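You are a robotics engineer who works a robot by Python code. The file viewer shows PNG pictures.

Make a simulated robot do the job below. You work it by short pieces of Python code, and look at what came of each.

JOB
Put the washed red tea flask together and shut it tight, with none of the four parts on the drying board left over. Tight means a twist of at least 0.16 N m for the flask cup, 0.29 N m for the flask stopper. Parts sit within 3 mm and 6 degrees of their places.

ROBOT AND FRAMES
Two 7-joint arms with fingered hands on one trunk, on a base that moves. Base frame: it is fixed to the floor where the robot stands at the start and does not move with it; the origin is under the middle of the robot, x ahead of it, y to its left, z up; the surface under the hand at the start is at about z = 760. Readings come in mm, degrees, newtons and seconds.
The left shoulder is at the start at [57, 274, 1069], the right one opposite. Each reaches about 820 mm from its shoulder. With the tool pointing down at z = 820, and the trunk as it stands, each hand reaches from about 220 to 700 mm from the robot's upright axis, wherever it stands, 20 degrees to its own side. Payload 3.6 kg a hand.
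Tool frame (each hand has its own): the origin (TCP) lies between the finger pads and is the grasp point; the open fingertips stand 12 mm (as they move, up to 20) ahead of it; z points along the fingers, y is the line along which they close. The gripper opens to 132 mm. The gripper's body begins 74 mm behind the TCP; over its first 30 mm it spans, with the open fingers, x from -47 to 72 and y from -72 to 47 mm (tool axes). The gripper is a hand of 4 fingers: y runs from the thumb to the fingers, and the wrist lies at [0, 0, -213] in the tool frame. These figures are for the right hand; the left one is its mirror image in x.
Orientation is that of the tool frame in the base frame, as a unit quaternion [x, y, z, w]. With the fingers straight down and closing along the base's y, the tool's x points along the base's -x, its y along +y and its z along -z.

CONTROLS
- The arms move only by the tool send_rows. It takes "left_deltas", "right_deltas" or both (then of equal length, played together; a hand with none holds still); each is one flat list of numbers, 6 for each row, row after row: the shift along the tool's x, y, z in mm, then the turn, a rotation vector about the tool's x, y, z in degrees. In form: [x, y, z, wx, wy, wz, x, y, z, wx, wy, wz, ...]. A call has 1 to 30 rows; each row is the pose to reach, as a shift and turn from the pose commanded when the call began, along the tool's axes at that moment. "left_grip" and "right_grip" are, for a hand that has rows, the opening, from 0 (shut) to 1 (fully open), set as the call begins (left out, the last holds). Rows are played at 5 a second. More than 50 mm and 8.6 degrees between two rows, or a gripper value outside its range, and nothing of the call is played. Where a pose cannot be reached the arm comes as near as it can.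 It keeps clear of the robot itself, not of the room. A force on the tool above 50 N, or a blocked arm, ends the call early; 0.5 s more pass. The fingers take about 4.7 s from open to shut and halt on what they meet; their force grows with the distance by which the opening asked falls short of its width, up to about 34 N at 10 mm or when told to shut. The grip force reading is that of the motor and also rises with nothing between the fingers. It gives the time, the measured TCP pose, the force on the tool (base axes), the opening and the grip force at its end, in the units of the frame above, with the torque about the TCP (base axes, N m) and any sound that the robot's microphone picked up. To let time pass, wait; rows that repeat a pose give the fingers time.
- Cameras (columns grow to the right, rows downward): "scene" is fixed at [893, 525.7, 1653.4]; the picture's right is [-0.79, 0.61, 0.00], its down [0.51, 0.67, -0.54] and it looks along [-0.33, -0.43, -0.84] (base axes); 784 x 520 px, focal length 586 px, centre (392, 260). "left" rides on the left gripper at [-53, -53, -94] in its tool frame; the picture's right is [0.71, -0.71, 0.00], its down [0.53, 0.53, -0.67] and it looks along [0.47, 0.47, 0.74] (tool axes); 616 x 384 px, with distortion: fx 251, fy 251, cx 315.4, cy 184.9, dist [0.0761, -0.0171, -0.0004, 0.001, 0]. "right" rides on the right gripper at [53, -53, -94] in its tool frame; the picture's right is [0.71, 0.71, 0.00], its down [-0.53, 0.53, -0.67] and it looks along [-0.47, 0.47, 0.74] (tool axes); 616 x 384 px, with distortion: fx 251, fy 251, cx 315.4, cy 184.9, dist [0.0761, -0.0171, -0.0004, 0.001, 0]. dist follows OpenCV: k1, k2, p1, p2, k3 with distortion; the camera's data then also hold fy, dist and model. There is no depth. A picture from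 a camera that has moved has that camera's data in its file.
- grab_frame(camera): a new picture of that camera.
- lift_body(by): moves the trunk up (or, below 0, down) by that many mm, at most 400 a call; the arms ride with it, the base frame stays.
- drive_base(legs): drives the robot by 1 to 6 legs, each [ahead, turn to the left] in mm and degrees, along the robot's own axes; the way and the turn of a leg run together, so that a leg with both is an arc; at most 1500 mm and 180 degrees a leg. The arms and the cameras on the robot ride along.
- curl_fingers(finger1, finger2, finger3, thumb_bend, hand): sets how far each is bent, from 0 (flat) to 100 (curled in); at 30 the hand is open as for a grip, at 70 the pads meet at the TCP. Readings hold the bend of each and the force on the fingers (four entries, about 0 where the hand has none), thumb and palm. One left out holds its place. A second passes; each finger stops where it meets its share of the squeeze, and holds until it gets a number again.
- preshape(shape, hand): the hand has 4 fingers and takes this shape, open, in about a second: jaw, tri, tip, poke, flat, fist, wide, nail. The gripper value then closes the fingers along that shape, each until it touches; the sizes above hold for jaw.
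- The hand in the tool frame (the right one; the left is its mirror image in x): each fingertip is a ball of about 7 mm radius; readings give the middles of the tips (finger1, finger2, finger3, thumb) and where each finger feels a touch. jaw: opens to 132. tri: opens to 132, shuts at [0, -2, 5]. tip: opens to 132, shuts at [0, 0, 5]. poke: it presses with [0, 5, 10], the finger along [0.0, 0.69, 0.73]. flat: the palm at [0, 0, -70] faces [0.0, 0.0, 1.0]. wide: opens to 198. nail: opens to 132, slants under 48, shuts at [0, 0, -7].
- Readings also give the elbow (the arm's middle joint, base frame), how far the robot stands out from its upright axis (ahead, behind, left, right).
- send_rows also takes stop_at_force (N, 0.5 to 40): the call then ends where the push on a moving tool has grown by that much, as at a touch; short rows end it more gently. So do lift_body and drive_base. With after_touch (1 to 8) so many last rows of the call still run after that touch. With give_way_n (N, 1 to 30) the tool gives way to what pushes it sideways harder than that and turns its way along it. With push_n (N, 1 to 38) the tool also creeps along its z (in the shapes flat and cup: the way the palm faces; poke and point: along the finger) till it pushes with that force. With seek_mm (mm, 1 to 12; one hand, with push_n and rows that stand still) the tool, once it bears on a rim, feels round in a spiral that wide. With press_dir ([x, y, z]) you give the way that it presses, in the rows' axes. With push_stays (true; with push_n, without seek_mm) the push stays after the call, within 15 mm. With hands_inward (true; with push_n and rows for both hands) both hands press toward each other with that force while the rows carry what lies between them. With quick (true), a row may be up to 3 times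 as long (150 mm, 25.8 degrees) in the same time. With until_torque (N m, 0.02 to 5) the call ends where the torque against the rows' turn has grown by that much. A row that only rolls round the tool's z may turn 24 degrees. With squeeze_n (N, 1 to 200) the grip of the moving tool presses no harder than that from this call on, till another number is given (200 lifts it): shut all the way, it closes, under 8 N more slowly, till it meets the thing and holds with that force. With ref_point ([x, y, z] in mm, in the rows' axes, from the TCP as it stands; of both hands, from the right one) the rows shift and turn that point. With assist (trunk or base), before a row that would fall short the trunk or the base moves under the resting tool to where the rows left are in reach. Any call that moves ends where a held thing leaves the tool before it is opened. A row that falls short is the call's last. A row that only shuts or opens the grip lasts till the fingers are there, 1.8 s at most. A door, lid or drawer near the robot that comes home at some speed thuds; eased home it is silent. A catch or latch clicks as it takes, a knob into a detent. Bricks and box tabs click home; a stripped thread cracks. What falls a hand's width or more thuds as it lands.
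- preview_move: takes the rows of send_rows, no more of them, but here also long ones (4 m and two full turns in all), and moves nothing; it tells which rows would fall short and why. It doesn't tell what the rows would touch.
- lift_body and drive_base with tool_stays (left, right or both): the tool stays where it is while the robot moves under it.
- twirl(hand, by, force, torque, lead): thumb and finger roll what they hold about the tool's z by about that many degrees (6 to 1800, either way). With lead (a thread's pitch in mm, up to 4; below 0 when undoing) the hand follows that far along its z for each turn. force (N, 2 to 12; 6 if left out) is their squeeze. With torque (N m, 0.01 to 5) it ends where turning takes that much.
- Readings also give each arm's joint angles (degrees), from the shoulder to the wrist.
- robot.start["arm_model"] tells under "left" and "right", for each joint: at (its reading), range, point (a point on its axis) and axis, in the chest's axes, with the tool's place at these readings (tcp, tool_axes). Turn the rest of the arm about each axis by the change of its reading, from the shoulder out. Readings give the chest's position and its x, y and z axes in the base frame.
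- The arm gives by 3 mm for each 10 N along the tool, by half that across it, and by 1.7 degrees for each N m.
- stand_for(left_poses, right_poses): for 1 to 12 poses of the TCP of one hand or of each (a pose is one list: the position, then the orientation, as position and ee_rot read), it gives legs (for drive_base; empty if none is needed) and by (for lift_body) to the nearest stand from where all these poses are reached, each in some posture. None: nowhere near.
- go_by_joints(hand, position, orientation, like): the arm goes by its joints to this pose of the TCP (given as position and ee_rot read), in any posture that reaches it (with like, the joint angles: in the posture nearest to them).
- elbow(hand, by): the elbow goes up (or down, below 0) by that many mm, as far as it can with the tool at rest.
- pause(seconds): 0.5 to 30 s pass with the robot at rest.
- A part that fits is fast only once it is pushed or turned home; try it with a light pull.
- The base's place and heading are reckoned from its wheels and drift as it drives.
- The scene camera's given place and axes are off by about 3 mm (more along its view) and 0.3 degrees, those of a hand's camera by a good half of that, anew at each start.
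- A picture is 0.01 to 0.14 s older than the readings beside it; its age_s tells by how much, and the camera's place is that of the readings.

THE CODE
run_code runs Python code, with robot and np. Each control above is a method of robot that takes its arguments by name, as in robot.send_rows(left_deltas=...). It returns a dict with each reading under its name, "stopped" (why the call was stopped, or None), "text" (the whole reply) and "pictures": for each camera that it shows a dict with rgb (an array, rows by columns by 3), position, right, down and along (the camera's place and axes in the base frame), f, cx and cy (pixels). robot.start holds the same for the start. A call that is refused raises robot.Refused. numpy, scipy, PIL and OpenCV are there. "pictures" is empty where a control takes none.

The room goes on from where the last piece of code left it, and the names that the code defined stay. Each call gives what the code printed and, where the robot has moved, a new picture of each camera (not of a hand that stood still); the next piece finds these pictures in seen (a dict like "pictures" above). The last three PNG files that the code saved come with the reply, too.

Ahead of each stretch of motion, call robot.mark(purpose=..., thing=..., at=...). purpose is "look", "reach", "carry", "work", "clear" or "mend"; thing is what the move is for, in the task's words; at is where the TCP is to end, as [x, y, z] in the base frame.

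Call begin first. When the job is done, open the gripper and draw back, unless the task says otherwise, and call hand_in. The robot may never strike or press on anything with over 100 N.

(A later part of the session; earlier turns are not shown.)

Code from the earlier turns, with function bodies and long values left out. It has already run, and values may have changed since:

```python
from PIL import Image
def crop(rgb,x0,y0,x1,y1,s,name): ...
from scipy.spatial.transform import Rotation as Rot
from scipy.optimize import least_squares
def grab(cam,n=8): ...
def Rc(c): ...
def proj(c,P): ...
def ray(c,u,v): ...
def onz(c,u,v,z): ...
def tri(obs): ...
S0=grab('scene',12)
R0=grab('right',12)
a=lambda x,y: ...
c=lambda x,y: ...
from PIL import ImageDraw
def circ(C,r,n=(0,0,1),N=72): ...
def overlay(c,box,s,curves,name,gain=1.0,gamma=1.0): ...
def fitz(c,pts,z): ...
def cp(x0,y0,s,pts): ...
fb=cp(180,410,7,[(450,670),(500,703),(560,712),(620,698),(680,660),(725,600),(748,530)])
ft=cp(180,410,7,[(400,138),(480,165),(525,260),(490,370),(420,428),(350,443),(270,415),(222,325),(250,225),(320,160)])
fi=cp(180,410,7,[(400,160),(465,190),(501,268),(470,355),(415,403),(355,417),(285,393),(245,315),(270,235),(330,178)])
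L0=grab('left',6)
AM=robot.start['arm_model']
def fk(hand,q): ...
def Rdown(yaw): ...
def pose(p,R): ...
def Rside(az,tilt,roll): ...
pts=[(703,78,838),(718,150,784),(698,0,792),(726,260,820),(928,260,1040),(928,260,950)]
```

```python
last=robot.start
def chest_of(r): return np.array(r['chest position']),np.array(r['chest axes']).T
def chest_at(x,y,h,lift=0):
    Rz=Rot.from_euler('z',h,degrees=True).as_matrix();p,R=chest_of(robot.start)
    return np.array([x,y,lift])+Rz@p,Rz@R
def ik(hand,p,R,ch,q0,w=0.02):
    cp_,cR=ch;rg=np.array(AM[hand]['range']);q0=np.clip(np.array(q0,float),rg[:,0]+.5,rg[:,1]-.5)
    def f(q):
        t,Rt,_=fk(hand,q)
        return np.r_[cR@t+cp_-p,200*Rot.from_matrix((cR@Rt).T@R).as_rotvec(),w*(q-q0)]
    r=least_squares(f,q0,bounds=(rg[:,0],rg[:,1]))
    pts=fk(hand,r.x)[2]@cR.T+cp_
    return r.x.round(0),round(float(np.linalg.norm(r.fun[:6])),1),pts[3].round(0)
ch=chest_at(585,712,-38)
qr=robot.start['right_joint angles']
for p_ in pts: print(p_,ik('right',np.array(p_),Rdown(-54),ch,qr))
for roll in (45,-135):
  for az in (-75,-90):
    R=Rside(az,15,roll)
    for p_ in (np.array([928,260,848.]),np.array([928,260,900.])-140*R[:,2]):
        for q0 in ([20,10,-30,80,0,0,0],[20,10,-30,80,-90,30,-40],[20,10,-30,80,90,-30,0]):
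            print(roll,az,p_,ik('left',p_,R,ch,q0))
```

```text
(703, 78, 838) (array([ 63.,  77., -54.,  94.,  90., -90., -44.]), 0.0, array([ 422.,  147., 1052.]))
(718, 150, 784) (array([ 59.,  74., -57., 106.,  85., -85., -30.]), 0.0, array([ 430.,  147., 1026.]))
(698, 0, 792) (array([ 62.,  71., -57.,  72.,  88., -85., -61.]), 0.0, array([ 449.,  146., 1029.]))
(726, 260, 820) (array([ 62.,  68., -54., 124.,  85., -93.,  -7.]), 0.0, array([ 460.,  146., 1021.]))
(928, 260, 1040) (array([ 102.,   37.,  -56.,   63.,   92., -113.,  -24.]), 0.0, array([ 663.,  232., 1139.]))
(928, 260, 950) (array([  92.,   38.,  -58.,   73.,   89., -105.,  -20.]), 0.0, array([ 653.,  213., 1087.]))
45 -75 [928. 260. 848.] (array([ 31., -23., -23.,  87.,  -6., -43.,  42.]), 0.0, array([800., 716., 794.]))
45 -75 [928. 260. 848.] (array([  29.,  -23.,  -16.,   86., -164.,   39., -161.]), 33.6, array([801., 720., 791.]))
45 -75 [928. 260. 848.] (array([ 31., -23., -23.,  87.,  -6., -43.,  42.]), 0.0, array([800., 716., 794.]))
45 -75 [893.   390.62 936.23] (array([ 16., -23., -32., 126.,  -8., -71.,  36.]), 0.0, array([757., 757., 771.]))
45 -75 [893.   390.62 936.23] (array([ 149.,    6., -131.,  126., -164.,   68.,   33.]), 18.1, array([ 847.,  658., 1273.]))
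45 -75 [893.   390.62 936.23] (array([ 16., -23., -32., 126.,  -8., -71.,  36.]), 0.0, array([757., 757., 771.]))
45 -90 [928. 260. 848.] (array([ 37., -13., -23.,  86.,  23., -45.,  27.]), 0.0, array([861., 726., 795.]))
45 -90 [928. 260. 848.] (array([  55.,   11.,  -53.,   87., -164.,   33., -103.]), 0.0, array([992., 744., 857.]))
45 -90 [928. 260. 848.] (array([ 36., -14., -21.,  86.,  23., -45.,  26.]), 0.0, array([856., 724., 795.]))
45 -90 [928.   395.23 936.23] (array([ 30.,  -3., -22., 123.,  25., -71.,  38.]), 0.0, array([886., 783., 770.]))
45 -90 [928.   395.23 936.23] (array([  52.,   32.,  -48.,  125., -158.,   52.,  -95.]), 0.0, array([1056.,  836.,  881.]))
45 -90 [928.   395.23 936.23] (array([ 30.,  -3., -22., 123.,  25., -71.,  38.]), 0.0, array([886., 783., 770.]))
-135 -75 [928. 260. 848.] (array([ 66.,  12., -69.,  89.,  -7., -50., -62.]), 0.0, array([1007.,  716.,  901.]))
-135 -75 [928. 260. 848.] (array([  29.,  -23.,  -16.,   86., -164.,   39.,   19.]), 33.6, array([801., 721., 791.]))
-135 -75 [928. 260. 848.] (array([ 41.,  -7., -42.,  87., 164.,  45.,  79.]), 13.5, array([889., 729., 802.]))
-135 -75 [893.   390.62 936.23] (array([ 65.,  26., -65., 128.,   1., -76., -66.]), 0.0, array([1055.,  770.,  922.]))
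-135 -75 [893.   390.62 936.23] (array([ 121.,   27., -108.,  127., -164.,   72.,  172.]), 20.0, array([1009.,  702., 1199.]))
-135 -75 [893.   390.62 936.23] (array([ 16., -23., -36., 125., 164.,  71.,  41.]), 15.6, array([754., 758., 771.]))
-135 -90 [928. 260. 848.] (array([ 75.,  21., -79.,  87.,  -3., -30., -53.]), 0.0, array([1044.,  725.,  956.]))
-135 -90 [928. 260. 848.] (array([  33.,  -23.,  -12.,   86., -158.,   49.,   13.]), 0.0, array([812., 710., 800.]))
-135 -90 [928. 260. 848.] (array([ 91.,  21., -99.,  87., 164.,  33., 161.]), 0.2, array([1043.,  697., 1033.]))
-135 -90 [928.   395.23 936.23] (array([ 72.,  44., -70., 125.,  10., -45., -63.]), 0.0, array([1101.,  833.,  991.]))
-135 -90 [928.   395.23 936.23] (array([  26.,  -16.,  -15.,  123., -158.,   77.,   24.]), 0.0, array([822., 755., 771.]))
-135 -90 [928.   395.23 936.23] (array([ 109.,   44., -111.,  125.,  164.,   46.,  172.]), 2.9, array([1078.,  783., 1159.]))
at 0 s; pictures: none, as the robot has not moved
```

```python
ch0=chest_of(robot.start)
ql=np.array(robot.start['left_joint angles'])
Ptuck=np.array([435,50,920.]);Rtuck=Rside(-45,0,-135)
for q0 in ([40,15,-50,125,0,-70,-90],[30,10,-45,125,0,-70,-100],[55,25,-55,125,0,-70,-70]):
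    print(ik('left',Ptuck,Rtuck,ch0,q0))
qt=ik('left',Ptuck,Rtuck,ch0,[40,15,-50,125,0,-70,-90])[0]
for s in np.linspace(0,1,11):
    t,R,P=fk('left',ql+(qt-ql)*s);print(round(s,1),ch0[1]@t+ch0[0],(ch0[1]@R)[:,2],ch0[1]@P[3]+ch0[0])
ch=chest_at(550,722,-30)
R=Rside(-75,0,-135)
for p_ in (np.array([928,260,845.]),np.array([928,260,940.])-150*R[:,2]): print(p_,ik('left',p_,R,ch,qt))
for p_ in pts: print(p_,ik('right',np.array(p_),Rdown(-54),ch,qr))
print(robot.preview_move.__doc__)
overlay(S0,(190,415,310,520),9,[circ((928.3,260,943),25.5),circ((928.3,260,925),25.5),circ((928.3,260,922),31.5),circ((928.3,260,907),31.5),circ((928.3,260,904),35.3),circ((928.3,260,760),35.3)],'a.png',gamma=.6)
```

```text
(array([ 26.,  38., -41., 136.,  -1., -36., -91.]), 0.0, array([179., 449., 814.]))
(array([  22.,   33.,  -36.,  135.,    6.,  -36., -103.]), 0.0, array([162., 430., 793.]))
(array([ 35.,  47., -51., 136., -14., -38., -70.]), 0.0, array([213., 474., 861.]))
0.0 [ 396.08  299.85 1147.99] [ 0.  0. -1.] [ 224.28  488.53 1223.79]
0.1 [ 405.56  225.97 1094.58] [-0.08 -0.22 -0.97] [ 251.92  483.17 1196.26]
0.2 [ 396.81  155.05 1054.51] [-0.19 -0.45 -0.87] [ 274.98  479.   1161.91]
0.3 [ 379.34   92.53 1032.45] [-0.29 -0.66 -0.69] [ 291.91  475.8  1121.76]
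0.4 [ 363.78   42.85 1027.38] [-0.33 -0.83 -0.45] [ 301.43  473.26 1077.17]
0.5 [ 358.52    8.89 1032.8 ] [-0.29 -0.94 -0.18] [ 302.59  470.99 1029.72]
0.6 [ 367.06   -8.34 1038.84] [-0.15 -0.99  0.06] [294.83 468.55 981.17]
0.7 [ 387.04   -9.78 1035.36] [ 0.07 -0.97  0.22] [277.97 465.45 933.37]
0.8 [ 411.12    1.93 1015.17] [ 0.32 -0.91  0.26] [252.28 461.19 888.17]
0.9 [429.43  22.98 976.15] [ 0.55 -0.82  0.19] [218.41 455.3  847.32]
1.0 [432.52  49.15 921.65] [ 0.71 -0.71  0.01] [177.41 447.34 812.43]
[928. 260. 845.] (array([ 45., -12., -39.,  67., -24., -14., -94.]), 0.0, array([837., 752., 818.]))
[889.18 404.89 940.  ] (array([ 40.,  10., -50., 118., -11., -47., -94.]), 0.0, array([905., 853., 799.]))
(703, 78, 838) (array([ 60.,  87., -56.,  95.,  94., -85., -43.]), 0.0, array([ 422.,  142., 1074.]))
(718, 150, 784) (array([ 56.,  82., -58., 107.,  88., -80., -28.]), 0.0, array([ 433.,  140., 1049.]))
(698, 0, 792) (array([ 57.,  79., -57.,  74.,  91., -82., -59.]), 0.0, array([ 447.,  140., 1042.]))
(726, 260, 820) (array([ 59.,  77., -54., 125.,  87., -89.,  -6.]), 0.0, array([ 463.,  140., 1040.]))
(928, 260, 1040) (array([  99.,   44.,  -55.,   64.,   92., -114.,  -23.]), 0.0, array([ 665.,  227., 1136.]))
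(928, 260, 950) (array([  89.,   45.,  -57.,   74.,   89., -106.,  -19.]), 0.0, array([ 654.,  208., 1085.]))
None
at 0 s; pictures: a.png
```

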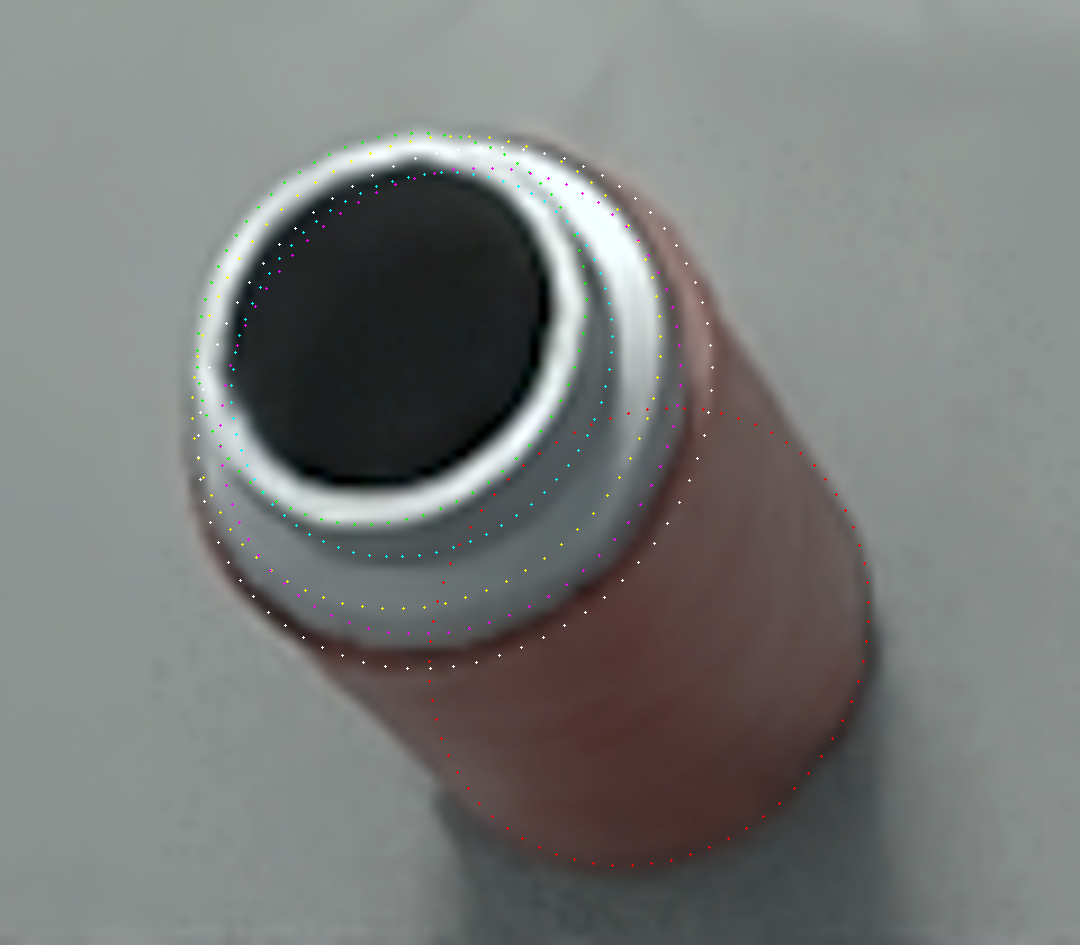

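```python
def show(r,keys=None):
    global last
    last=r
    print('t',r.get('clock'),'stopped',r['stopped'])
    for h in (keys or ['right','left']):
        print(' ',h,{k[len(h)+1:]:(np.array(v).tolist() if not isinstance(v,(str,dict)) else v) for k,v in r.items() if k.startswith(h+'_')})
    for k,v in r.items():
        if not k.startswith(('left_','right_')) and k not in('text','pictures','clock','stopped','chest axes','stands out','trunk travel left (down, up)'): print(' ',k,v)
robot.mark(purpose='reach',thing='tea flask and its parts',at=[864,452,1041])
r=robot.drive_base(legs=[[0,72.8],[597,0],[459,-101]])
print(r['text']);last=r
```

```text
clock: 11.5
left_position: [1052.1, 859.1, 1146.1]
left_ee_rot: [0.251, 0.968, 0.0, -0.001]
left_force: [-0.2, -1.2, -0.3]
left_torque: [0.03, 0.02, -0.01]
left_opening: 131.8
left_grip_force: 0.2
left_shape: jaw
left_bend: [30.0, 30.0, 30.0, 30.0]
left_finger forces: [0.1, 0.0, 0.0, 0.1, 0.1, 0.1]
left_fingertips: [[-73.6, 0.4, 5.2], [0.0, 72.5, 4.6], [72.8, 0.6, 5.4], [-0.1, -72.4, 4.7]]
left_joint angles: [118.8, 76.4, -70.1, 95.1, -57.1, 115.3, -36.5]
left_elbow: [991.9, 1107.2, 1223.8]
right_position: [870.4, 511.1, 1039.8]
right_ee_rot: [0.249, 0.969, 0.0, -0.001]
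right_force: [-1.2, 1.0, -0.3]
right_torque: [0.0, 0.0, 0.01]
right_opening: 131.9
right_grip_force: 0.0
right_shape: jaw
right_bend: [30.0, 30.0, 30.0, 30.0]
right_finger forces: [0.0, 0.0, 0.0, 0.0, 0.0, 0.0]
right_fingertips: [[71.8, -0.4, 4.5], [0.2, 72.8, 5.3], [-72.2, -0.5, 5.3], [-0.5, -73.0, 4.9]]
right_joint angles: [98.4, 38.5, -47.8, 97.8, 104.2, -115.3, -4.9]
right_elbow: [702.3, 313.9, 1123.4]
trunk travel left (down, up): [-319.0, 356.0]
robot x, y, heading: [561.8, 793.3, -29.0]
stands out: [488.0, 259.0, 555.0, 414.0]
chest position: [574.4, 781.2, 1042.0]
chest axes: [[0.8717, -0.483, -0.0823], [0.4847, 0.8747, 0.0], [0.0719, -0.0399, 0.9966]]
cut short: leg 3
at 11 s; pictures: scene, right, left
```

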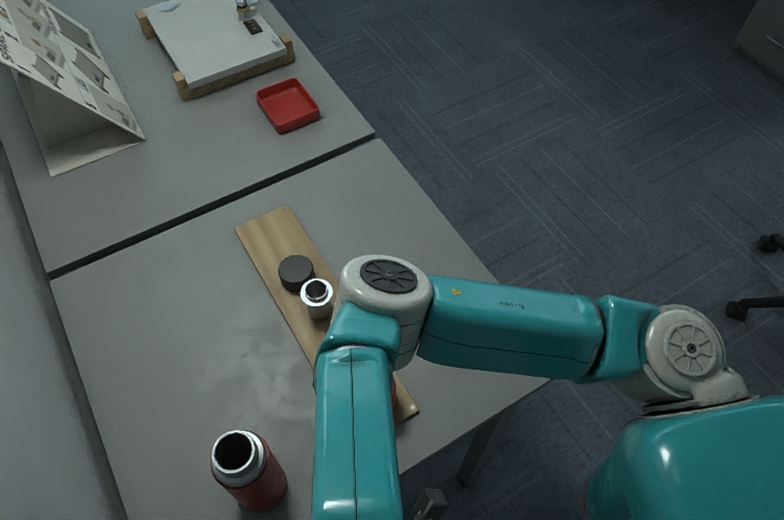

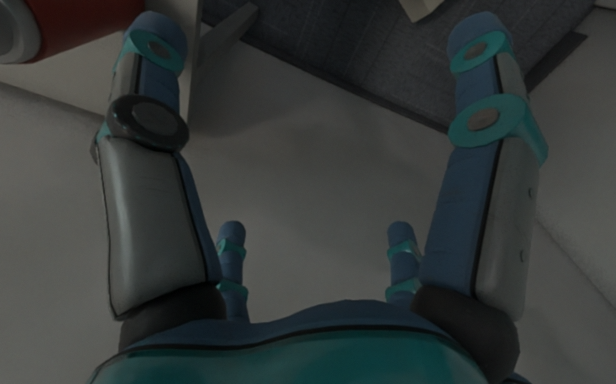

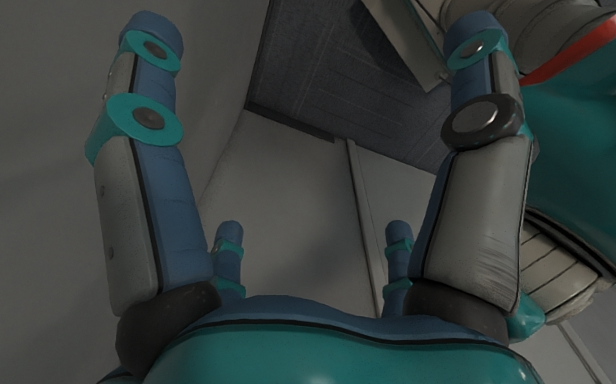

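```python
print(r['stopped'],[ (k,r[k]) for k in r if k not in robot.start])
S1=grab('scene',6);R1=grab('right',10);L1=grab('left',10)
FL=lambda x,y,dz=0:[circ((x,y,943+dz),25.5),circ((x,y,921+dz),25.5),circ((x,y,921+dz),32),circ((x,y,902+dz),32),circ((x,y,902+dz),35.5),circ((x,y,760+dz),35.5)]
line=lambda a,b,n=60:np.linspace(a,b,n)
overlay(R1,(0,0,300,200),4,FL(928.3,260)+[line((873,360.4,760),(1122,335,760)),line((1103,177,760),(1122,335,760))],'a.png',gamma=.55)
overlay(L1,(0,0,616,384),2,[line((1159,1410,0),(800,1451,0))],'b.png',gamma=.6)
for u,v in [(247,108),(266,0),(334,141)]: print(onz(L1,u,v,0),onz(L1,u,v,80))
for u,v in [(250,40),(440,128)]: print(onz(R1,u,v,0),onz(R1,u,v,80))
print(proj(S1,last['right_elbow']),proj(S1,R1['position']))
```

```text
None [('cut short', 'leg 3')]
[1248.87 1440.42    0.  ] [1237.52 1398.11   80.  ]
[1216.88  975.42    0.  ] [1207.6   963.14   80.  ]
[ 753.33 1501.96    0.  ] [ 773.98 1455.68   80.  ]
[1109.53  312.28    0.  ] [1087.62  324.85   80.  ]
[1238.4  1259.19    0.  ] [1207.41 1205.03   80.  ]
[[414.09 308.87]] [[457.23 516.37]]
at 11 s; pictures: a.png, b.png
```

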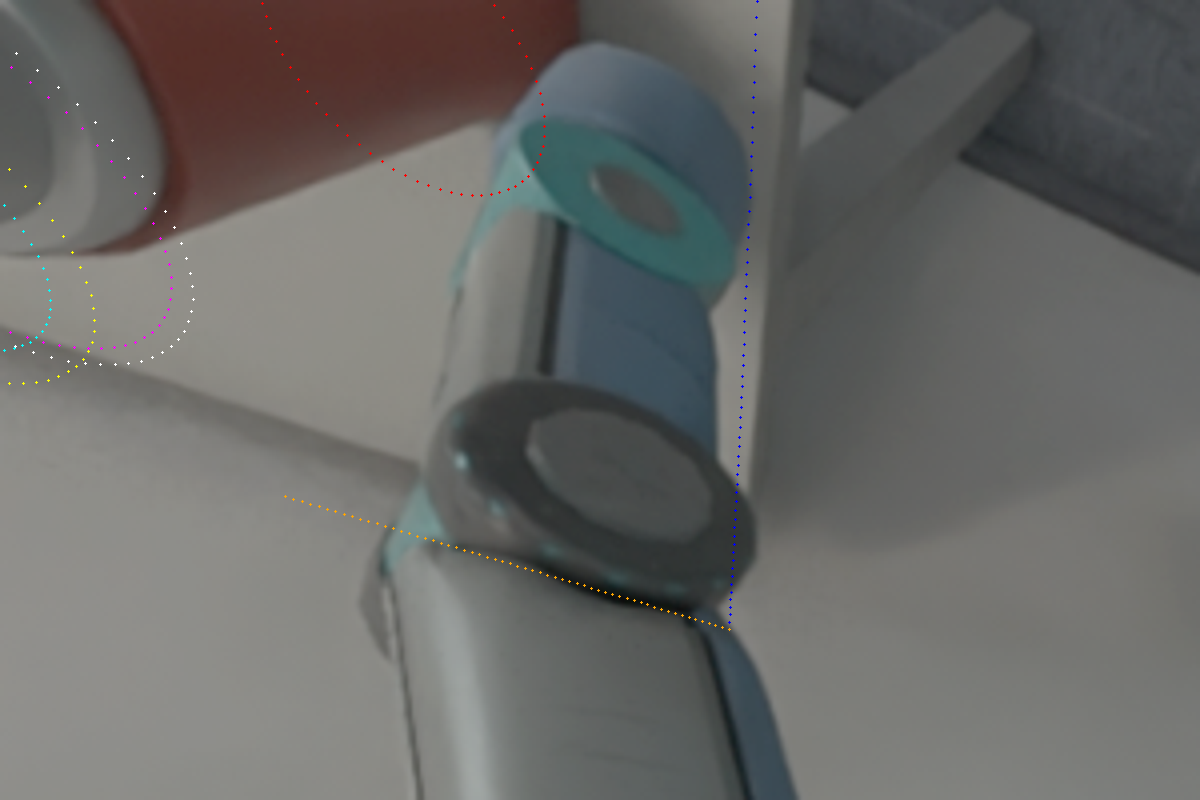

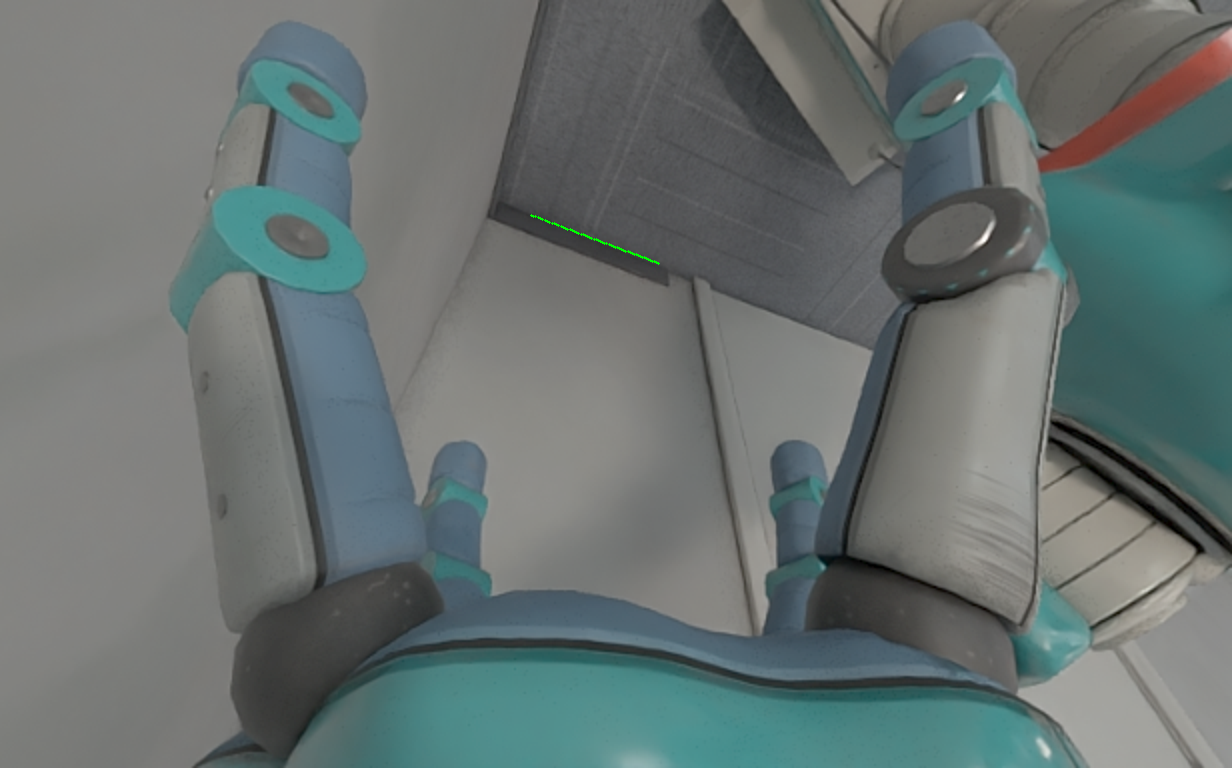

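```python
f1=fitz(R1,cp(0,0,4,[(100,0),(135,60),(158,125),(163,180),(145,225),(100,250)]),902);print(f1)
e=[onz(R1,u,v,760) for u,v in cp(0,0,4,[(792,0),(775,200),(760,350),(748,490)])];print(np.array(e))
w=[onz(R1,u,v,760) for u,v in cp(0,0,4,[(0,327),(200,395),(410,465)])];print(np.array(w))
print('edge dir',np.degrees(np.arctan2(*(e[-1]-e[0])[1::-1])),'was',np.degrees(np.arctan2(360.37-404.4,873.13-442.16)))
print('far dir',np.degrees(np.arctan2(*(w[-1]-w[0])[1::-1])),'was',np.degrees(np.arctan2(177.58+270.5,1103.13-1049.28)))
off=np.r_[f1[0][:2]-[928.3,260],0];print(off)
for st in [(561.8,793.3,-29),(620,752,-41),(635,740,-44),(655,725,-44)]:
    ch=chest_at(*st);print(st)
    R=Rside(-80,0,-135)
    for p_ in (np.array([928,260,845.]),np.array([928,260,940.])-150*R[:,2]): print(p_,ik('left',p_+off,R,ch,qt))
    for p_ in pts: print(p_,ik('right',np.array(p_)+off,Rdown(-54),ch,qr))
```

```text
(array([898.74, 259.2 ,  41.33]), np.float64(0.14352144873465988))
[[ 878.15  369.25  760.  ]
 [ 934.56  361.66  760.  ]
 [ 987.5   354.08  760.  ]
 [1047.59  346.58  760.  ]]
[[1056.83  108.05  760.  ]
 [1065.11  162.32  760.  ]
 [1074.09  225.24  760.  ]]
edge dir -7.6207165783097555 was -5.83337723401895
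far dir 81.62113518244561 was 83.14709203297186
[-29.56  -0.8    0.  ]
(561.8, 793.3, -29)
[928. 260. 845.] (array([ 73., -18., -66.,  34., -72., -18.,  -4.]), 0.2, array([855., 749., 919.]))
[901.95 407.72 940.  ] (array([ 47.,   1., -51., 102.,  -9., -40., -94.]), 0.0, array([904., 871., 820.]))
(703, 78, 838) (array([ 58.,  91., -59.,  83.,  98., -82., -59.]), 0.0, array([ 421.,  215., 1085.]))
(718, 150, 784) (array([ 55.,  91., -63.,  99.,  94., -74., -44.]), 0.0, array([ 418.,  215., 1076.]))
(698, 0, 792) (array([ 57.,  79., -56.,  54.,  93., -83., -77.]), 0.0, array([ 472.,  209., 1038.]))
(726, 260, 820) (array([ 60.,  93., -61., 121.,  93., -78., -22.]), 0.0, array([ 416.,  217., 1093.]))
(928, 260, 1040) (array([  95.,   55.,  -54.,   67.,   92., -115.,  -30.]), 0.0, array([ 636.,  262., 1130.]))
(928, 260, 950) (array([  85.,   57.,  -55.,   77.,   89., -106.,  -27.]), 0.0, array([ 620.,  245., 1083.]))
(620, 752, -41)
[928. 260. 845.] (array([ 38., -11., -43.,  77., -36., -24., -86.]), 0.0, array([897., 752., 795.]))
[901.95 407.72 940.  ] (array([ 33.,   6., -53., 124., -22., -56., -95.]), 0.0, array([955., 822., 775.]))
(703, 78, 838) (array([ 62.,  81., -55.,  89.,  92., -88., -55.]), 0.0, array([ 411.,  199., 1059.]))
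(718, 150, 784) (array([ 57.,  80., -58., 103.,  87., -81., -40.]), 0.0, array([ 407.,  200., 1041.]))
(698, 0, 792) (array([ 63.,  71., -58.,  63.,  88., -85., -73.]), 0.0, array([ 455.,  193., 1030.]))
(726, 260, 820) (array([ 59.,  79., -54., 125.,  88., -87., -18.]), 0.0, array([ 414.,  199., 1047.]))
(928, 260, 1040) (array([  98.,   44.,  -53.,   72.,   94., -115.,  -26.]), 0.0, array([ 636.,  242., 1131.]))
(928, 260, 950) (array([  88.,   45.,  -56.,   81.,   90., -106.,  -23.]), 0.0, array([ 623.,  226., 1081.]))
(635, 740, -44)
[928. 260. 845.] (array([ 35.,  -8., -45.,  84., -38., -29., -84.]), 0.0, array([919., 746., 783.]))
[901.95 407.72 940.  ] (array([ 30.,   6., -54., 129., -26., -60., -96.]), 0.0, array([962., 809., 765.]))
(703, 78, 838) (array([ 63.,  78., -55.,  90.,  91., -89., -54.]), 0.0, array([ 409.,  196., 1054.]))
(718, 150, 784) (array([ 58.,  77., -58., 105.,  86., -83., -40.]), 0.0, array([ 405.,  197., 1035.]))
(698, 0, 792) (array([ 64.,  69., -58.,  65.,  87., -86., -72.]), 0.0, array([ 452.,  190., 1028.]))
(726, 260, 820) (array([ 60.,  76., -54., 126.,  87., -89., -17.]), 0.0, array([ 414.,  195., 1038.]))
(928, 260, 1040) (array([  99.,   42.,  -53.,   74.,   94., -115.,  -25.]), 0.0, array([ 637.,  236., 1131.]))
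(928, 260, 950) (array([  89.,   43.,  -56.,   82.,   90., -106.,  -22.]), 0.0, array([ 623.,  221., 1081.]))
(655, 725, -44)
[928. 260. 845.] (array([ 32.,  -7., -48.,  88., -40., -32., -83.]), 0.0, array([933., 741., 776.]))
[901.95 407.72 940.  ] (array([ 27.,   4., -58., 131., -29., -62., -97.]), 0.0, array([965., 800., 757.]))
(703, 78, 838) (array([ 61.,  83., -55.,  96.,  92., -87., -53.]), 0.0, array([ 406.,  187., 1065.]))
(718, 150, 784) (array([ 56.,  81., -58., 111.,  87., -81., -38.]), 0.0, array([ 406.,  187., 1046.]))
(698, 0, 792) (array([ 60.,  74., -57.,  73.,  89., -84., -69.]), 0.0, array([ 443.,  178., 1033.]))
(726, 260, 820) (array([ 59.,  79., -54., 131.,  87., -87., -15.]), 0.0, array([ 417.,  184., 1047.]))
(928, 260, 1040) (array([  97.,   45.,  -52.,   82.,   97., -115.,  -19.]), 0.0, array([ 642.,  212., 1128.]))
(928, 260, 950) (array([  87.,   45.,  -54.,   90.,   92., -107.,  -17.]), 0.0, array([ 629.,  199., 1077.]))
at 11 s; pictures: none, as the robot has not moved
```

```python
from scipy.spatial.transform import Slerp
def cur(h): return np.array(last[h+'_position'],float),Rot.from_quat(last[h+'_ee_rot']).as_matrix()
def dense(h,wps,blend=25):
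    p,R=cur(h);P=[p]+[np.array(w[0],float) for w in wps];Rs=[R]
    for w in wps: Rs.append(Rs[-1] if w[1] is None else w[1])
    rr=Rot.from_matrix(Rs)
    L=[max(np.linalg.norm(P[i+1]-P[i]),np.degrees((rr[i].inv()*rr[i+1]).magnitude())*50/8.4,1e-3) for i in range(len(wps))]
    s=np.r_[0,np.cumsum(L)];P=np.array(P);sl=Slerp(s,rr)
    lin=lambda u:np.array([np.interp(u,s,P[:,k]) for k in range(3)])
    def at(u):
        u=min(max(u,0),s[-1]);q=lin(u)
        for i in range(1,len(s)-1):
            b=min(blend,L[i-1]/2,L[i]/2)
            if abs(u-s[i])<b:
                t=(u-s[i]+b)/(2*b);q=(1-t)**2*lin(s[i]-b)+2*t*(1-t)*P[i]+t*t*lin(s[i]+b)
        return q,sl(u).as_matrix()
    return at,s[-1]
def prof(n):
    k=np.arange(n);v=np.minimum(np.minimum((k+1)/2.5,(n-k)/3.5),1);return np.cumsum(v)/v.sum(),v.max()/v.sum()
def torows(h,poses):
    p,R=cur(h);o=[]
    for q,Q in poses: o+=[*(R.T@(q-p)),*Rot.from_matrix(R.T@Q).as_rotvec(degrees=True)]
    return [float(x) for x in o]
def plan(step=44,blend=25,nmin=1,**hw):
    D={h:dense(h,w,blend) for h,w in hw.items()};Lm=max(d[1] for d in D.values());n=nmin
    while prof(n)[1]*Lm>step:n+=1
    return {h+'_deltas':torows(h,[at(u*L) for u in prof(n)[0]]) for h,(at,L) in D.items()}
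def brief(r,hs=('right',)):
    global last
    last=r;print('t',r['clock'],'stopped:',r['stopped'],{k:r[k] for k in r if k not in robot.start})
    for h in hs:
        R=Rot.from_quat(r[h+'_ee_rot']).as_matrix()
        print(' ',h,'p',r[h+'_position'],'z',R[:,2].round(3).tolist(),'yaw',round(np.degrees(np.arctan2(-R[0,1],R[1,1])),1),'F',r[h+'_force'],'T',r[h+'_torque'],'open',r[h+'_opening'],'gf',r[h+'_grip_force'],'ff',r[h+'_finger forces'])
        print('    tips',r[h+'_fingertips'],'q',r[h+'_joint angles'])
def move(right=None,left=None,step=44,blend=25,nmin=1,**kw):
    hw={h:w for h,w in (('right',right),('left',left)) if w is not None}
    r=robot.send_rows(**plan(step,blend,nmin,**hw),**kw);brief(r,hw.keys());return r
Rz=lambda a:Rot.from_euler('z',a,degrees=True).as_matrix()
st0=np.array(last['robot x, y, heading']);st1=np.array([st0[0]+75*np.cos(np.radians(-35)),st0[1]+75*np.sin(np.radians(-35)),-41])
def before(p,R):
    A=Rz(st0[2]-st1[2]);return A@(np.array(p,float)-[*st1[:2],0])+[*st0[:2],0],A@R
RL=Rside(-82,0,-135)
pR,RR=before((663,88,960),Rdown(-54));pL,RLb=before(np.array([893,263,940])-160*RL[:,2],RL)
print(pR,pL)
ch=chest_of(last);ql=np.array(last['left_joint angles'])
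qh=ik('left',pL,RLb,ch,[40,15,-55,124,-25,-56,-80]);print(qh);qh=qh[0]
tp=np.array([[80,0,5],[-80,0,5],[0,80,5],[0,-80,5],[-70,-70,-94]])
lp=[]
for s in np.linspace(0,1,11):
    t,R,P=fk('left',ql+(qh-ql)*s);t=ch[1]@t+ch[0];R=ch[1]@R;P=P@ch[1].T+ch[0];T=tp@R.T+t;lp.append((t,R))
    print(round(s,1),t,'wall',round(1029-max((T@[.989,-.146,0]).max(),(P@[.989,-.146,0]).max()+65)),'flask',np.linalg.norm(T[:,:2]-[893,263],axis=1).min().round())
print(robot.preview_move(**plan(right=[(pR,RR)],left=[lp[1],lp[2],lp[3]]))['text'])
```

```text
[738.39 153.76 960.  ] [872.26 523.1  940.  ]
(array([ 40.,  15., -59., 129., -22., -60., -83.]), 0.0, array([924., 945., 801.]))
0.0 [1049.99  858.95 1147.62] wall 41 flask 534.0
0.1 [1025.67  770.87 1091.33] wall 38 flask 454.0
0.2 [ 981.6   695.48 1045.26] wall 36 flask 386.0
0.3 [ 928.17  634.36 1016.24] wall 45 flask 318.0
0.4 [ 877.66  586.85 1005.8 ] wall 46 flask 262.0
0.5 [ 840.78  551.15 1009.49] wall 54 flask 229.0
0.6 [ 823.58  525.58 1018.29] wall 71 flask 212.0
0.7 [ 825.84  509.41 1021.66] wall 88 flask 208.0
0.8 [ 841.35  503.11 1011.1 ] wall 114 flask 218.0
0.9 [860.08 507.85 982.97] wall 149 flask 234.0
1.0 [871.5  524.69 939.63] wall 190 flask 249.0
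every row is in reach
left fingertips at the last pose, as now bent (base frame): [[970.0, 574.0, 1019.0], [968.0, 661.0, 963.0], [879.0, 688.0, 1008.0], [882.0, 601.0, 1064.0]]
right fingertips at the last pose, as now bent (base frame): [[685.0, 203.0, 957.0], [786.0, 208.0, 957.0], [792.0, 106.0, 957.0], [689.0, 100.0, 957.0]]
at 11 s; pictures: scene
```

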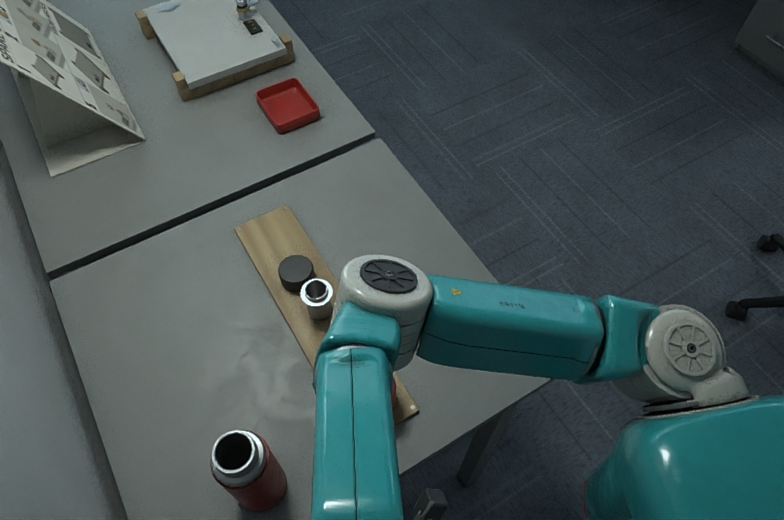

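```python
robot.mark(purpose='reach',thing='tea strainer',at=[float(x) for x in pR])
r=move(right=[(pR,RR)],left=[(lp[2][0]+[-60,9,10],lp[2][1])],right_grip=0.68)
ch=chest_of(last);ql=np.array(last['left_joint angles'])
for s in np.linspace(0,1,6):
    t,R,P=fk('left',ql+(qh-ql)*s);t=ch[1]@t+ch[0];R=ch[1]@R;P=P@ch[1].T+ch[0];T=tp@R.T+t
    print(round(s,1),t,'wall',round(1029-max((T@[.989,-.146,0]).max(),(P@[.989,-.146,0]).max()+65)))
assert r['stopped'] is None
robot.mark(purpose='reach',thing='tea flask',at=[float(x) for x in pL])
r=robot.go_by_joints(hand='left',position=[float(x) for x in pL],orientation=pose(pL,RLb)[3:],like=[float(x) for x in qh]);brief(r,['left','right'])
print(r['left_elbow'],r['robot x, y, heading'],r['stands out'])
R2=grab('right',8)
```

```text
t 14.8 stopped: None {"left joints allow a turn about the tool's z of": [150.0, -260.0], "right joints allow a turn about the tool's z of": [220.0, -110.0]}
  right p [737.6, 154.2, 961.4] z [0.002, -0.001, -1.0] yaw -41.8 F [0.4, 0.7, -0.3] T [0.01, 0.02, 0.0] open 87.7 gf 0.1 ff [0.1, 0.0, 0.1, 0.0, 0.0, 0.1]
    tips [[51.4, -0.3, 4.7], [0.0, 50.6, 4.8], [-51.1, 0.0, 4.9], [0.1, -51.0, 4.8]] q [83.0, 88.6, -64.4, 90.7, 102.6, -98.4, -54.3]
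  left p [919.8, 704.5, 1054.8] z [-0.328, -0.33, -0.885] yaw -48.5 F [-0.4, 0.4, -0.2] T [0.04, -0.01, 0.01] open 131.8 gf 0.1 ff [0.0, 0.1, 0.0, 0.0, 0.0, 0.0]
    tips [[-73.6, 0.4, 5.2], [0.0, 72.5, 4.6], [72.8, 0.6, 5.4], [-0.1, -72.4, 4.7]] q [107.7, 66.1, -67.4, 112.9, -47.7, 75.5, -35.9]
0.0 [ 919.23  704.61 1057.36] wall 85
0.2 [ 842.02  623.65 1029.07] wall 64
0.4 [ 796.02  566.24 1036.45] wall 63
0.6 [ 801.34  527.35 1043.85] wall 80
0.8 [ 840.61  510.86 1014.04] wall 124
1.0 [871.91 525.12 938.08] wall 190
t 18.9 stopped: None {}
  left p [872.0, 524.1, 939.7] z [0.34, -0.94, -0.004] yaw 109.7 F [-0.3, -0.5, 0.1] T [-0.03, 0.01, -0.01] open 131.8 gf 0.1 ff [0.0, 0.1, 0.0, 0.0, 0.1, 0.0]
    tips [[-73.6, 0.4, 5.2], [0.0, 72.5, 4.6], [72.8, 0.6, 5.4], [-0.1, -72.4, 4.7]] q [81.9, 27.3, -90.6, 129.9, -21.5, -79.9, -35.8]
  right p [737.6, 154.0, 961.6] z [0.004, -0.001, -1.0] yaw -42.1 F [-0.4, 0.1, -0.7] T [0.0, -0.01, -0.02] open 87.7 gf 0.1 ff [0.0, 0.0, 0.0, 0.0, 0.0, 0.1]
    tips [[51.4, -0.3, 4.7], [0.0, 50.6, 4.8], [-51.1, 0.0, 4.9], [0.1, -51.0, 4.8]] q [85.0, 88.8, -67.2, 90.7, 103.3, -97.5, -54.5]
[1030.4, 890.8, 995.2] [561.8, 793.3, -29.0] [535.0, 256.0, 389.0, 619.0]
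at 19 s; pictures: scene, right, left
```

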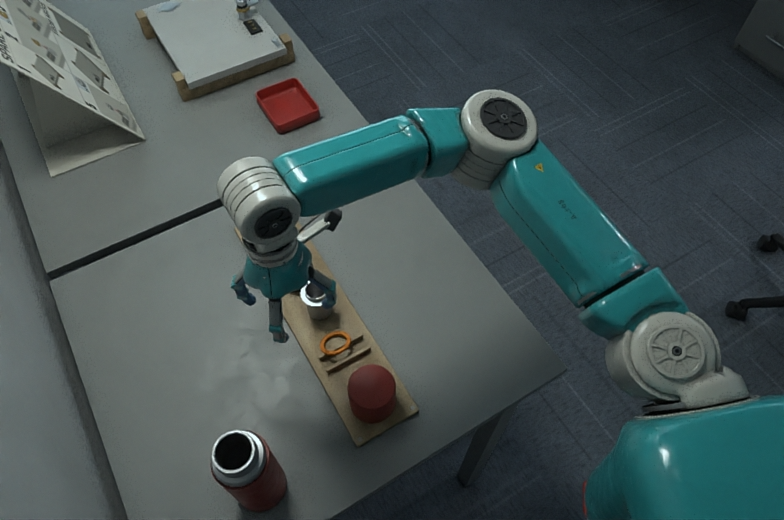

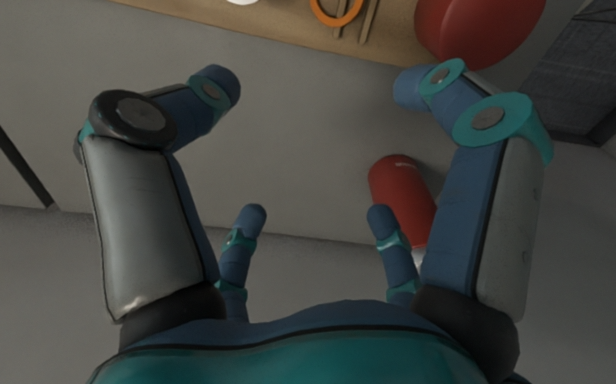

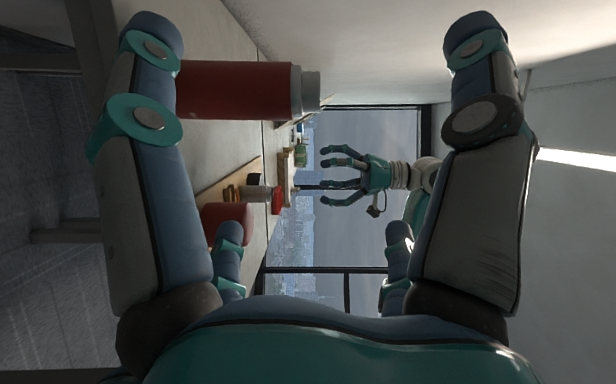

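```python
L2=grab('left',10);S2=grab('scene',8)
print(tri([(R2,394,173),(L2,161,90)]))
overlay(L2,(150,40,400,260),4,FL(893,263),'a.png',gamma=.7)
overlay(R2,(200,0,560,280),3,FL(893,263)+[circ((663,88,834),26),circ((691,269,832),34.3)],'b.png',gamma=.7)
for az,tl in((-78,0),(-82,0),(-78,10)):
    print(robot.preview_move(**plan(left=[((893,263,845),Rside(az,tl,-135))]))['text'])
```

```text
(array([903.19, 286.84, 745.05]), [5.327611723759952, 5.327611723759936])
left hand would fall short: row 8, 9 (row 8: the arm would meet the robot's body; short by 18.0 mm and 1.0 degrees; the last pose is in reach with the trunk moved by -100.0 mm; with assist the robot looks for a place from which the rows are in reach)
left fingertips at the last pose, as now bent (base frame): [[946.0, 267.0, 795.0], [845.0, 246.0, 795.0], [844.0, 246.0, 898.0], [945.0, 268.0, 898.0]]
left hand would fall short: row 8, 9 (row 8: the arm would meet the robot's body; short by 11.0 mm and 0.0 degrees; the last pose is in reach with the trunk moved by -100.0 mm; with assist the robot looks for a place from which the rows are in reach)
left fingertips at the last pose, as now bent (base frame): [[946.0, 264.0, 795.0], [844.0, 249.0, 795.0], [843.0, 250.0, 898.0], [946.0, 264.0, 898.0]]
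left hand would fall short: row 8, 9 (row 8: the arm would meet the robot's body; short by 14.0 mm and 1.0 degrees; the last pose is in reach with the trunk moved by -150.0 mm; with assist the robot looks for a place from which the rows are in reach)
left fingertips at the last pose, as now bent (base frame): [[944.0, 276.0, 795.0], [843.0, 255.0, 794.0], [846.0, 237.0, 896.0], [947.0, 259.0, 896.0]]
at 19 s; pictures: scene, a.png, b.png
```

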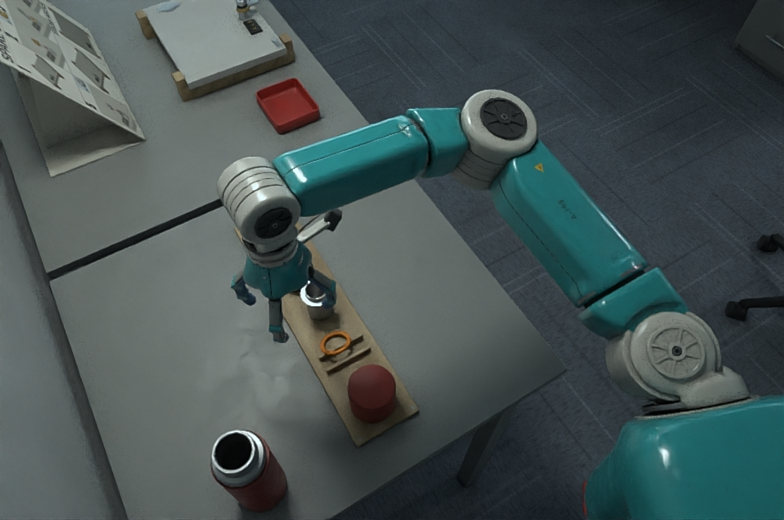

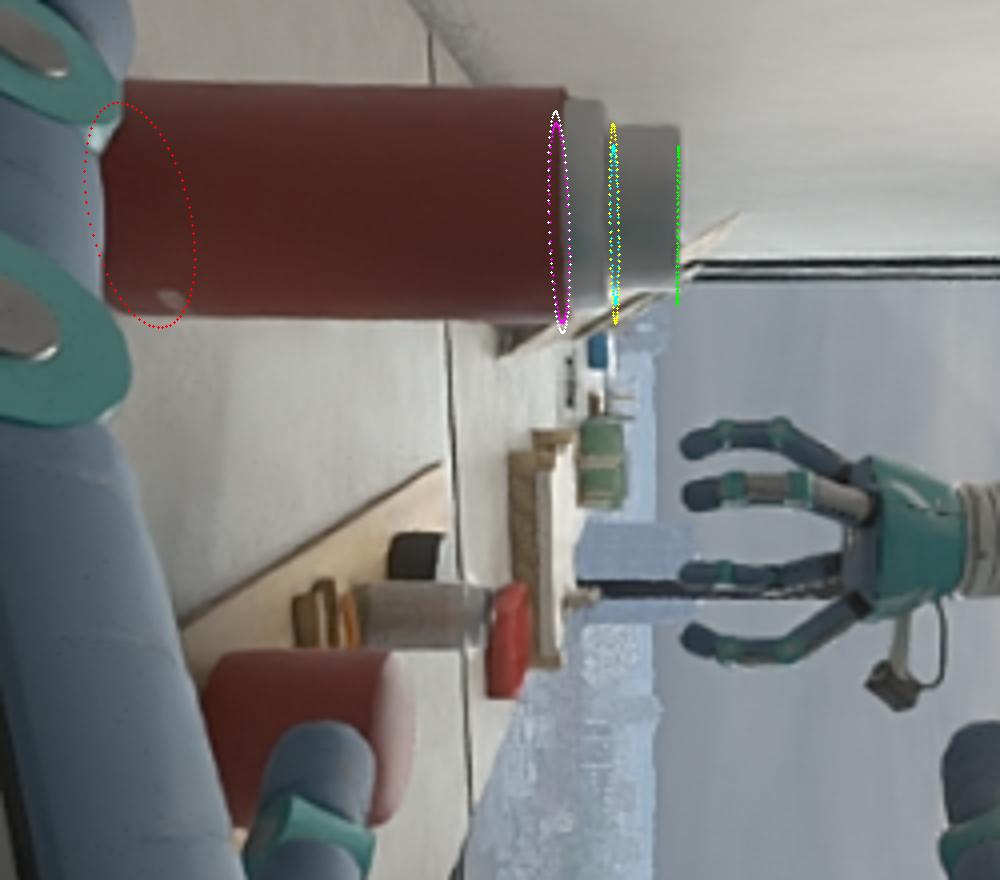

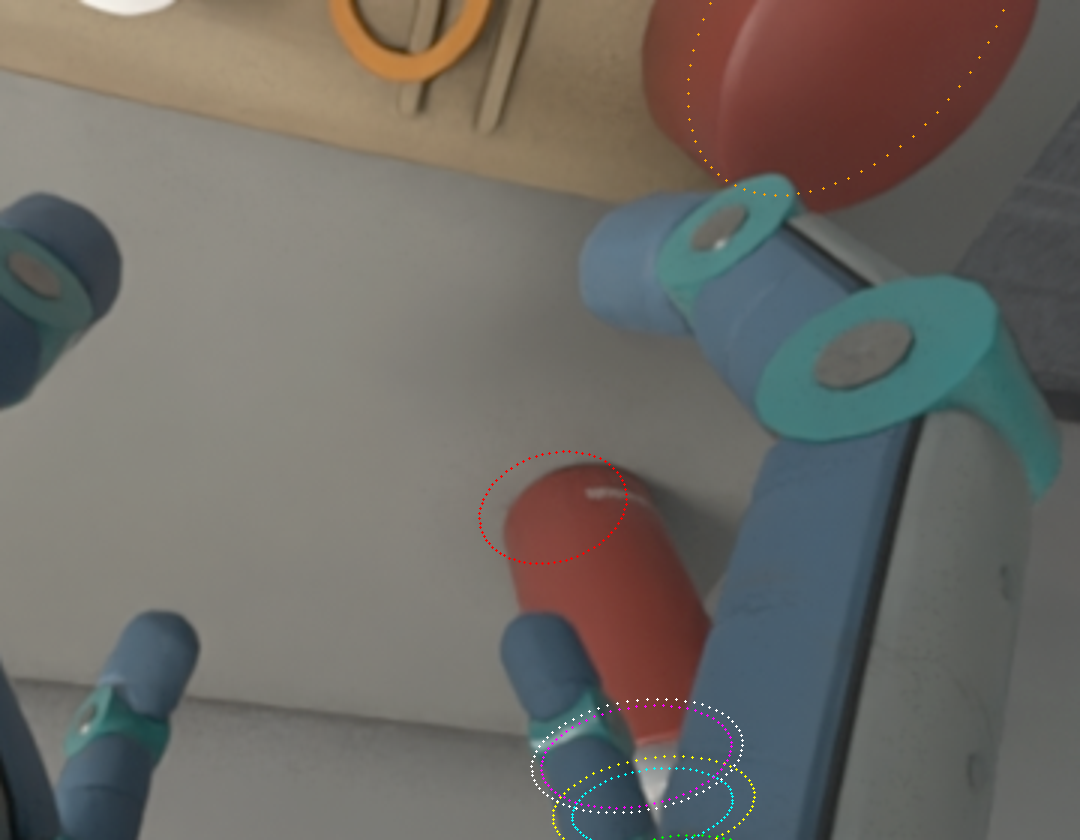

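```python
robot.mark(purpose='reach',thing='tea flask',at=[871,421,940])
r=robot.elbow(hand='left',by=-165);brief(r,['left']);print(r['left_elbow'])
e=np.array(r['left_elbow']);e2=Rz(-12)@(e-[*st0[:2],0])+[*st1[:2],0];clr=1029-e2@[.989,-.146,0]-65;print(e2,clr)
if clr>35:
    robot.mark(purpose='reach',thing='tea strainer',at=[663,88,960])
    r=robot.drive_base(legs=[[72,-11.5]]);brief(r,['left','right']);print(r['robot x, y, heading'],r['left_elbow'])
    R3=grab('right',10);L3=grab('left',10);S3=grab('scene',8)
```

```text
t 20.4 stopped: None {}
  left p [872.0, 523.9, 940.2] z [0.337, -0.941, -0.006] yaw 109.4 F [-0.2, 0.9, -0.3] T [-0.01, -0.01, -0.01] open 131.8 gf 0.0 ff [0.0, 0.0, 0.0, 0.1, 0.0, 0.1]
    tips [[-73.6, 0.4, 5.2], [0.0, 72.5, 4.6], [72.8, 0.6, 5.4], [-0.1, -72.4, 4.7]] q [47.0, 18.5, -63.4, 129.4, -22.5, -64.0, -75.2]
[957.0, 938.0, 827.8]
[1039.89  809.65  827.8 ] 53.76292156546526
t 22.2 stopped: None {}
  left p [874.7, 432.7, 941.0] z [0.145, -0.989, -0.004] yaw 98.1 F [0.4, -0.5, -0.3] T [0.0, 0.0, 0.0] open 131.8 gf 0.0 ff [0.0, 0.0, 0.0, 0.0, 0.1, 0.1]
    tips [[-73.6, 0.4, 5.2], [0.0, 72.5, 4.6], [72.8, 0.6, 5.4], [-0.1, -72.4, 4.7]] q [47.1, 18.6, -63.5, 129.4, -22.6, -64.1, -75.0]
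  right p [669.1, 97.5, 962.5] z [-0.001, -0.002, -1.0] yaw -53.5 F [0.2, 0.1, -0.6] T [0.0, -0.01, -0.01] open 87.7 gf 0.1 ff [0.1, 0.0, 0.0, 0.1, 0.0, 0.1]
    tips [[51.4, -0.3, 4.7], [0.0, 50.6, 4.8], [-51.1, 0.0, 4.9], [0.1, -51.0, 4.8]] q [84.9, 88.8, -67.2, 90.7, 103.2, -97.4, -54.5]
[620.1, 757.9, -40.7] [1038.0, 821.7, 829.8]
at 22 s; pictures: scene, right, left
```

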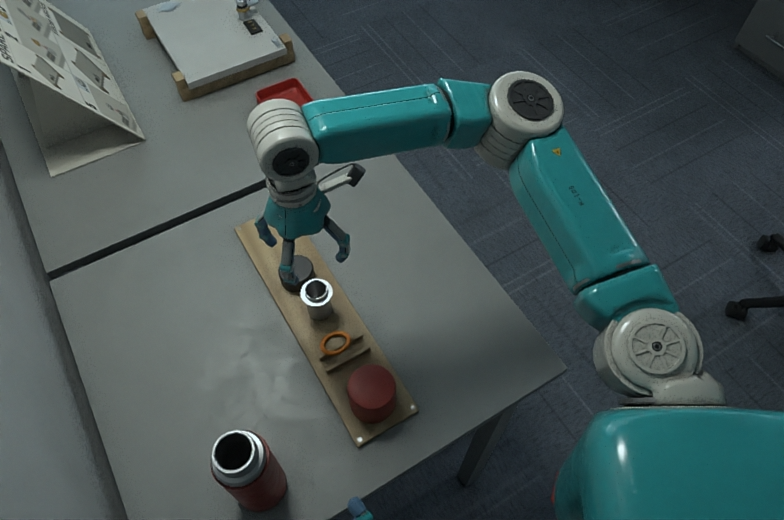

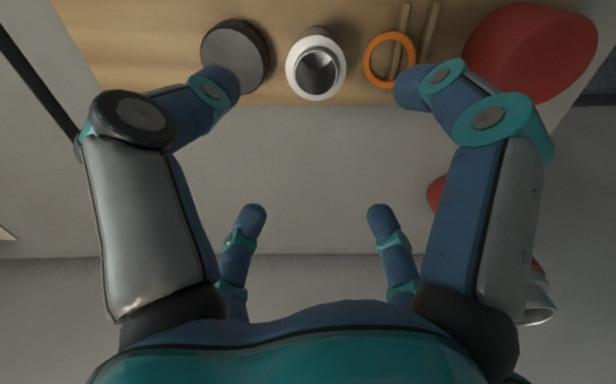

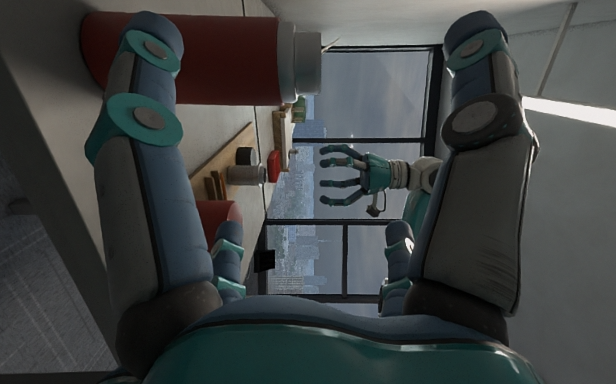

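```python
overlay(R3,(190,0,450,115),6,[],'a.png',gamma=.8)
overlay(L3,(190,130,300,250),9,[],'b.png',gamma=.7)
overlay(L3,(240,5,380,225),5,[],'c.png',gamma=.7)
print(robot.preview_move(**plan(left=[((900,275,845),Rside(-82,0,-135))]))['text'])
```

```text
every row is in reach
left fingertips at the last pose, as now bent (base frame): [[951.0, 276.0, 793.0], [849.0, 262.0, 793.0], [849.0, 262.0, 896.0], [951.0, 277.0, 896.0]]
at 22 s; pictures: scene, a.png, b.png, c.png
```

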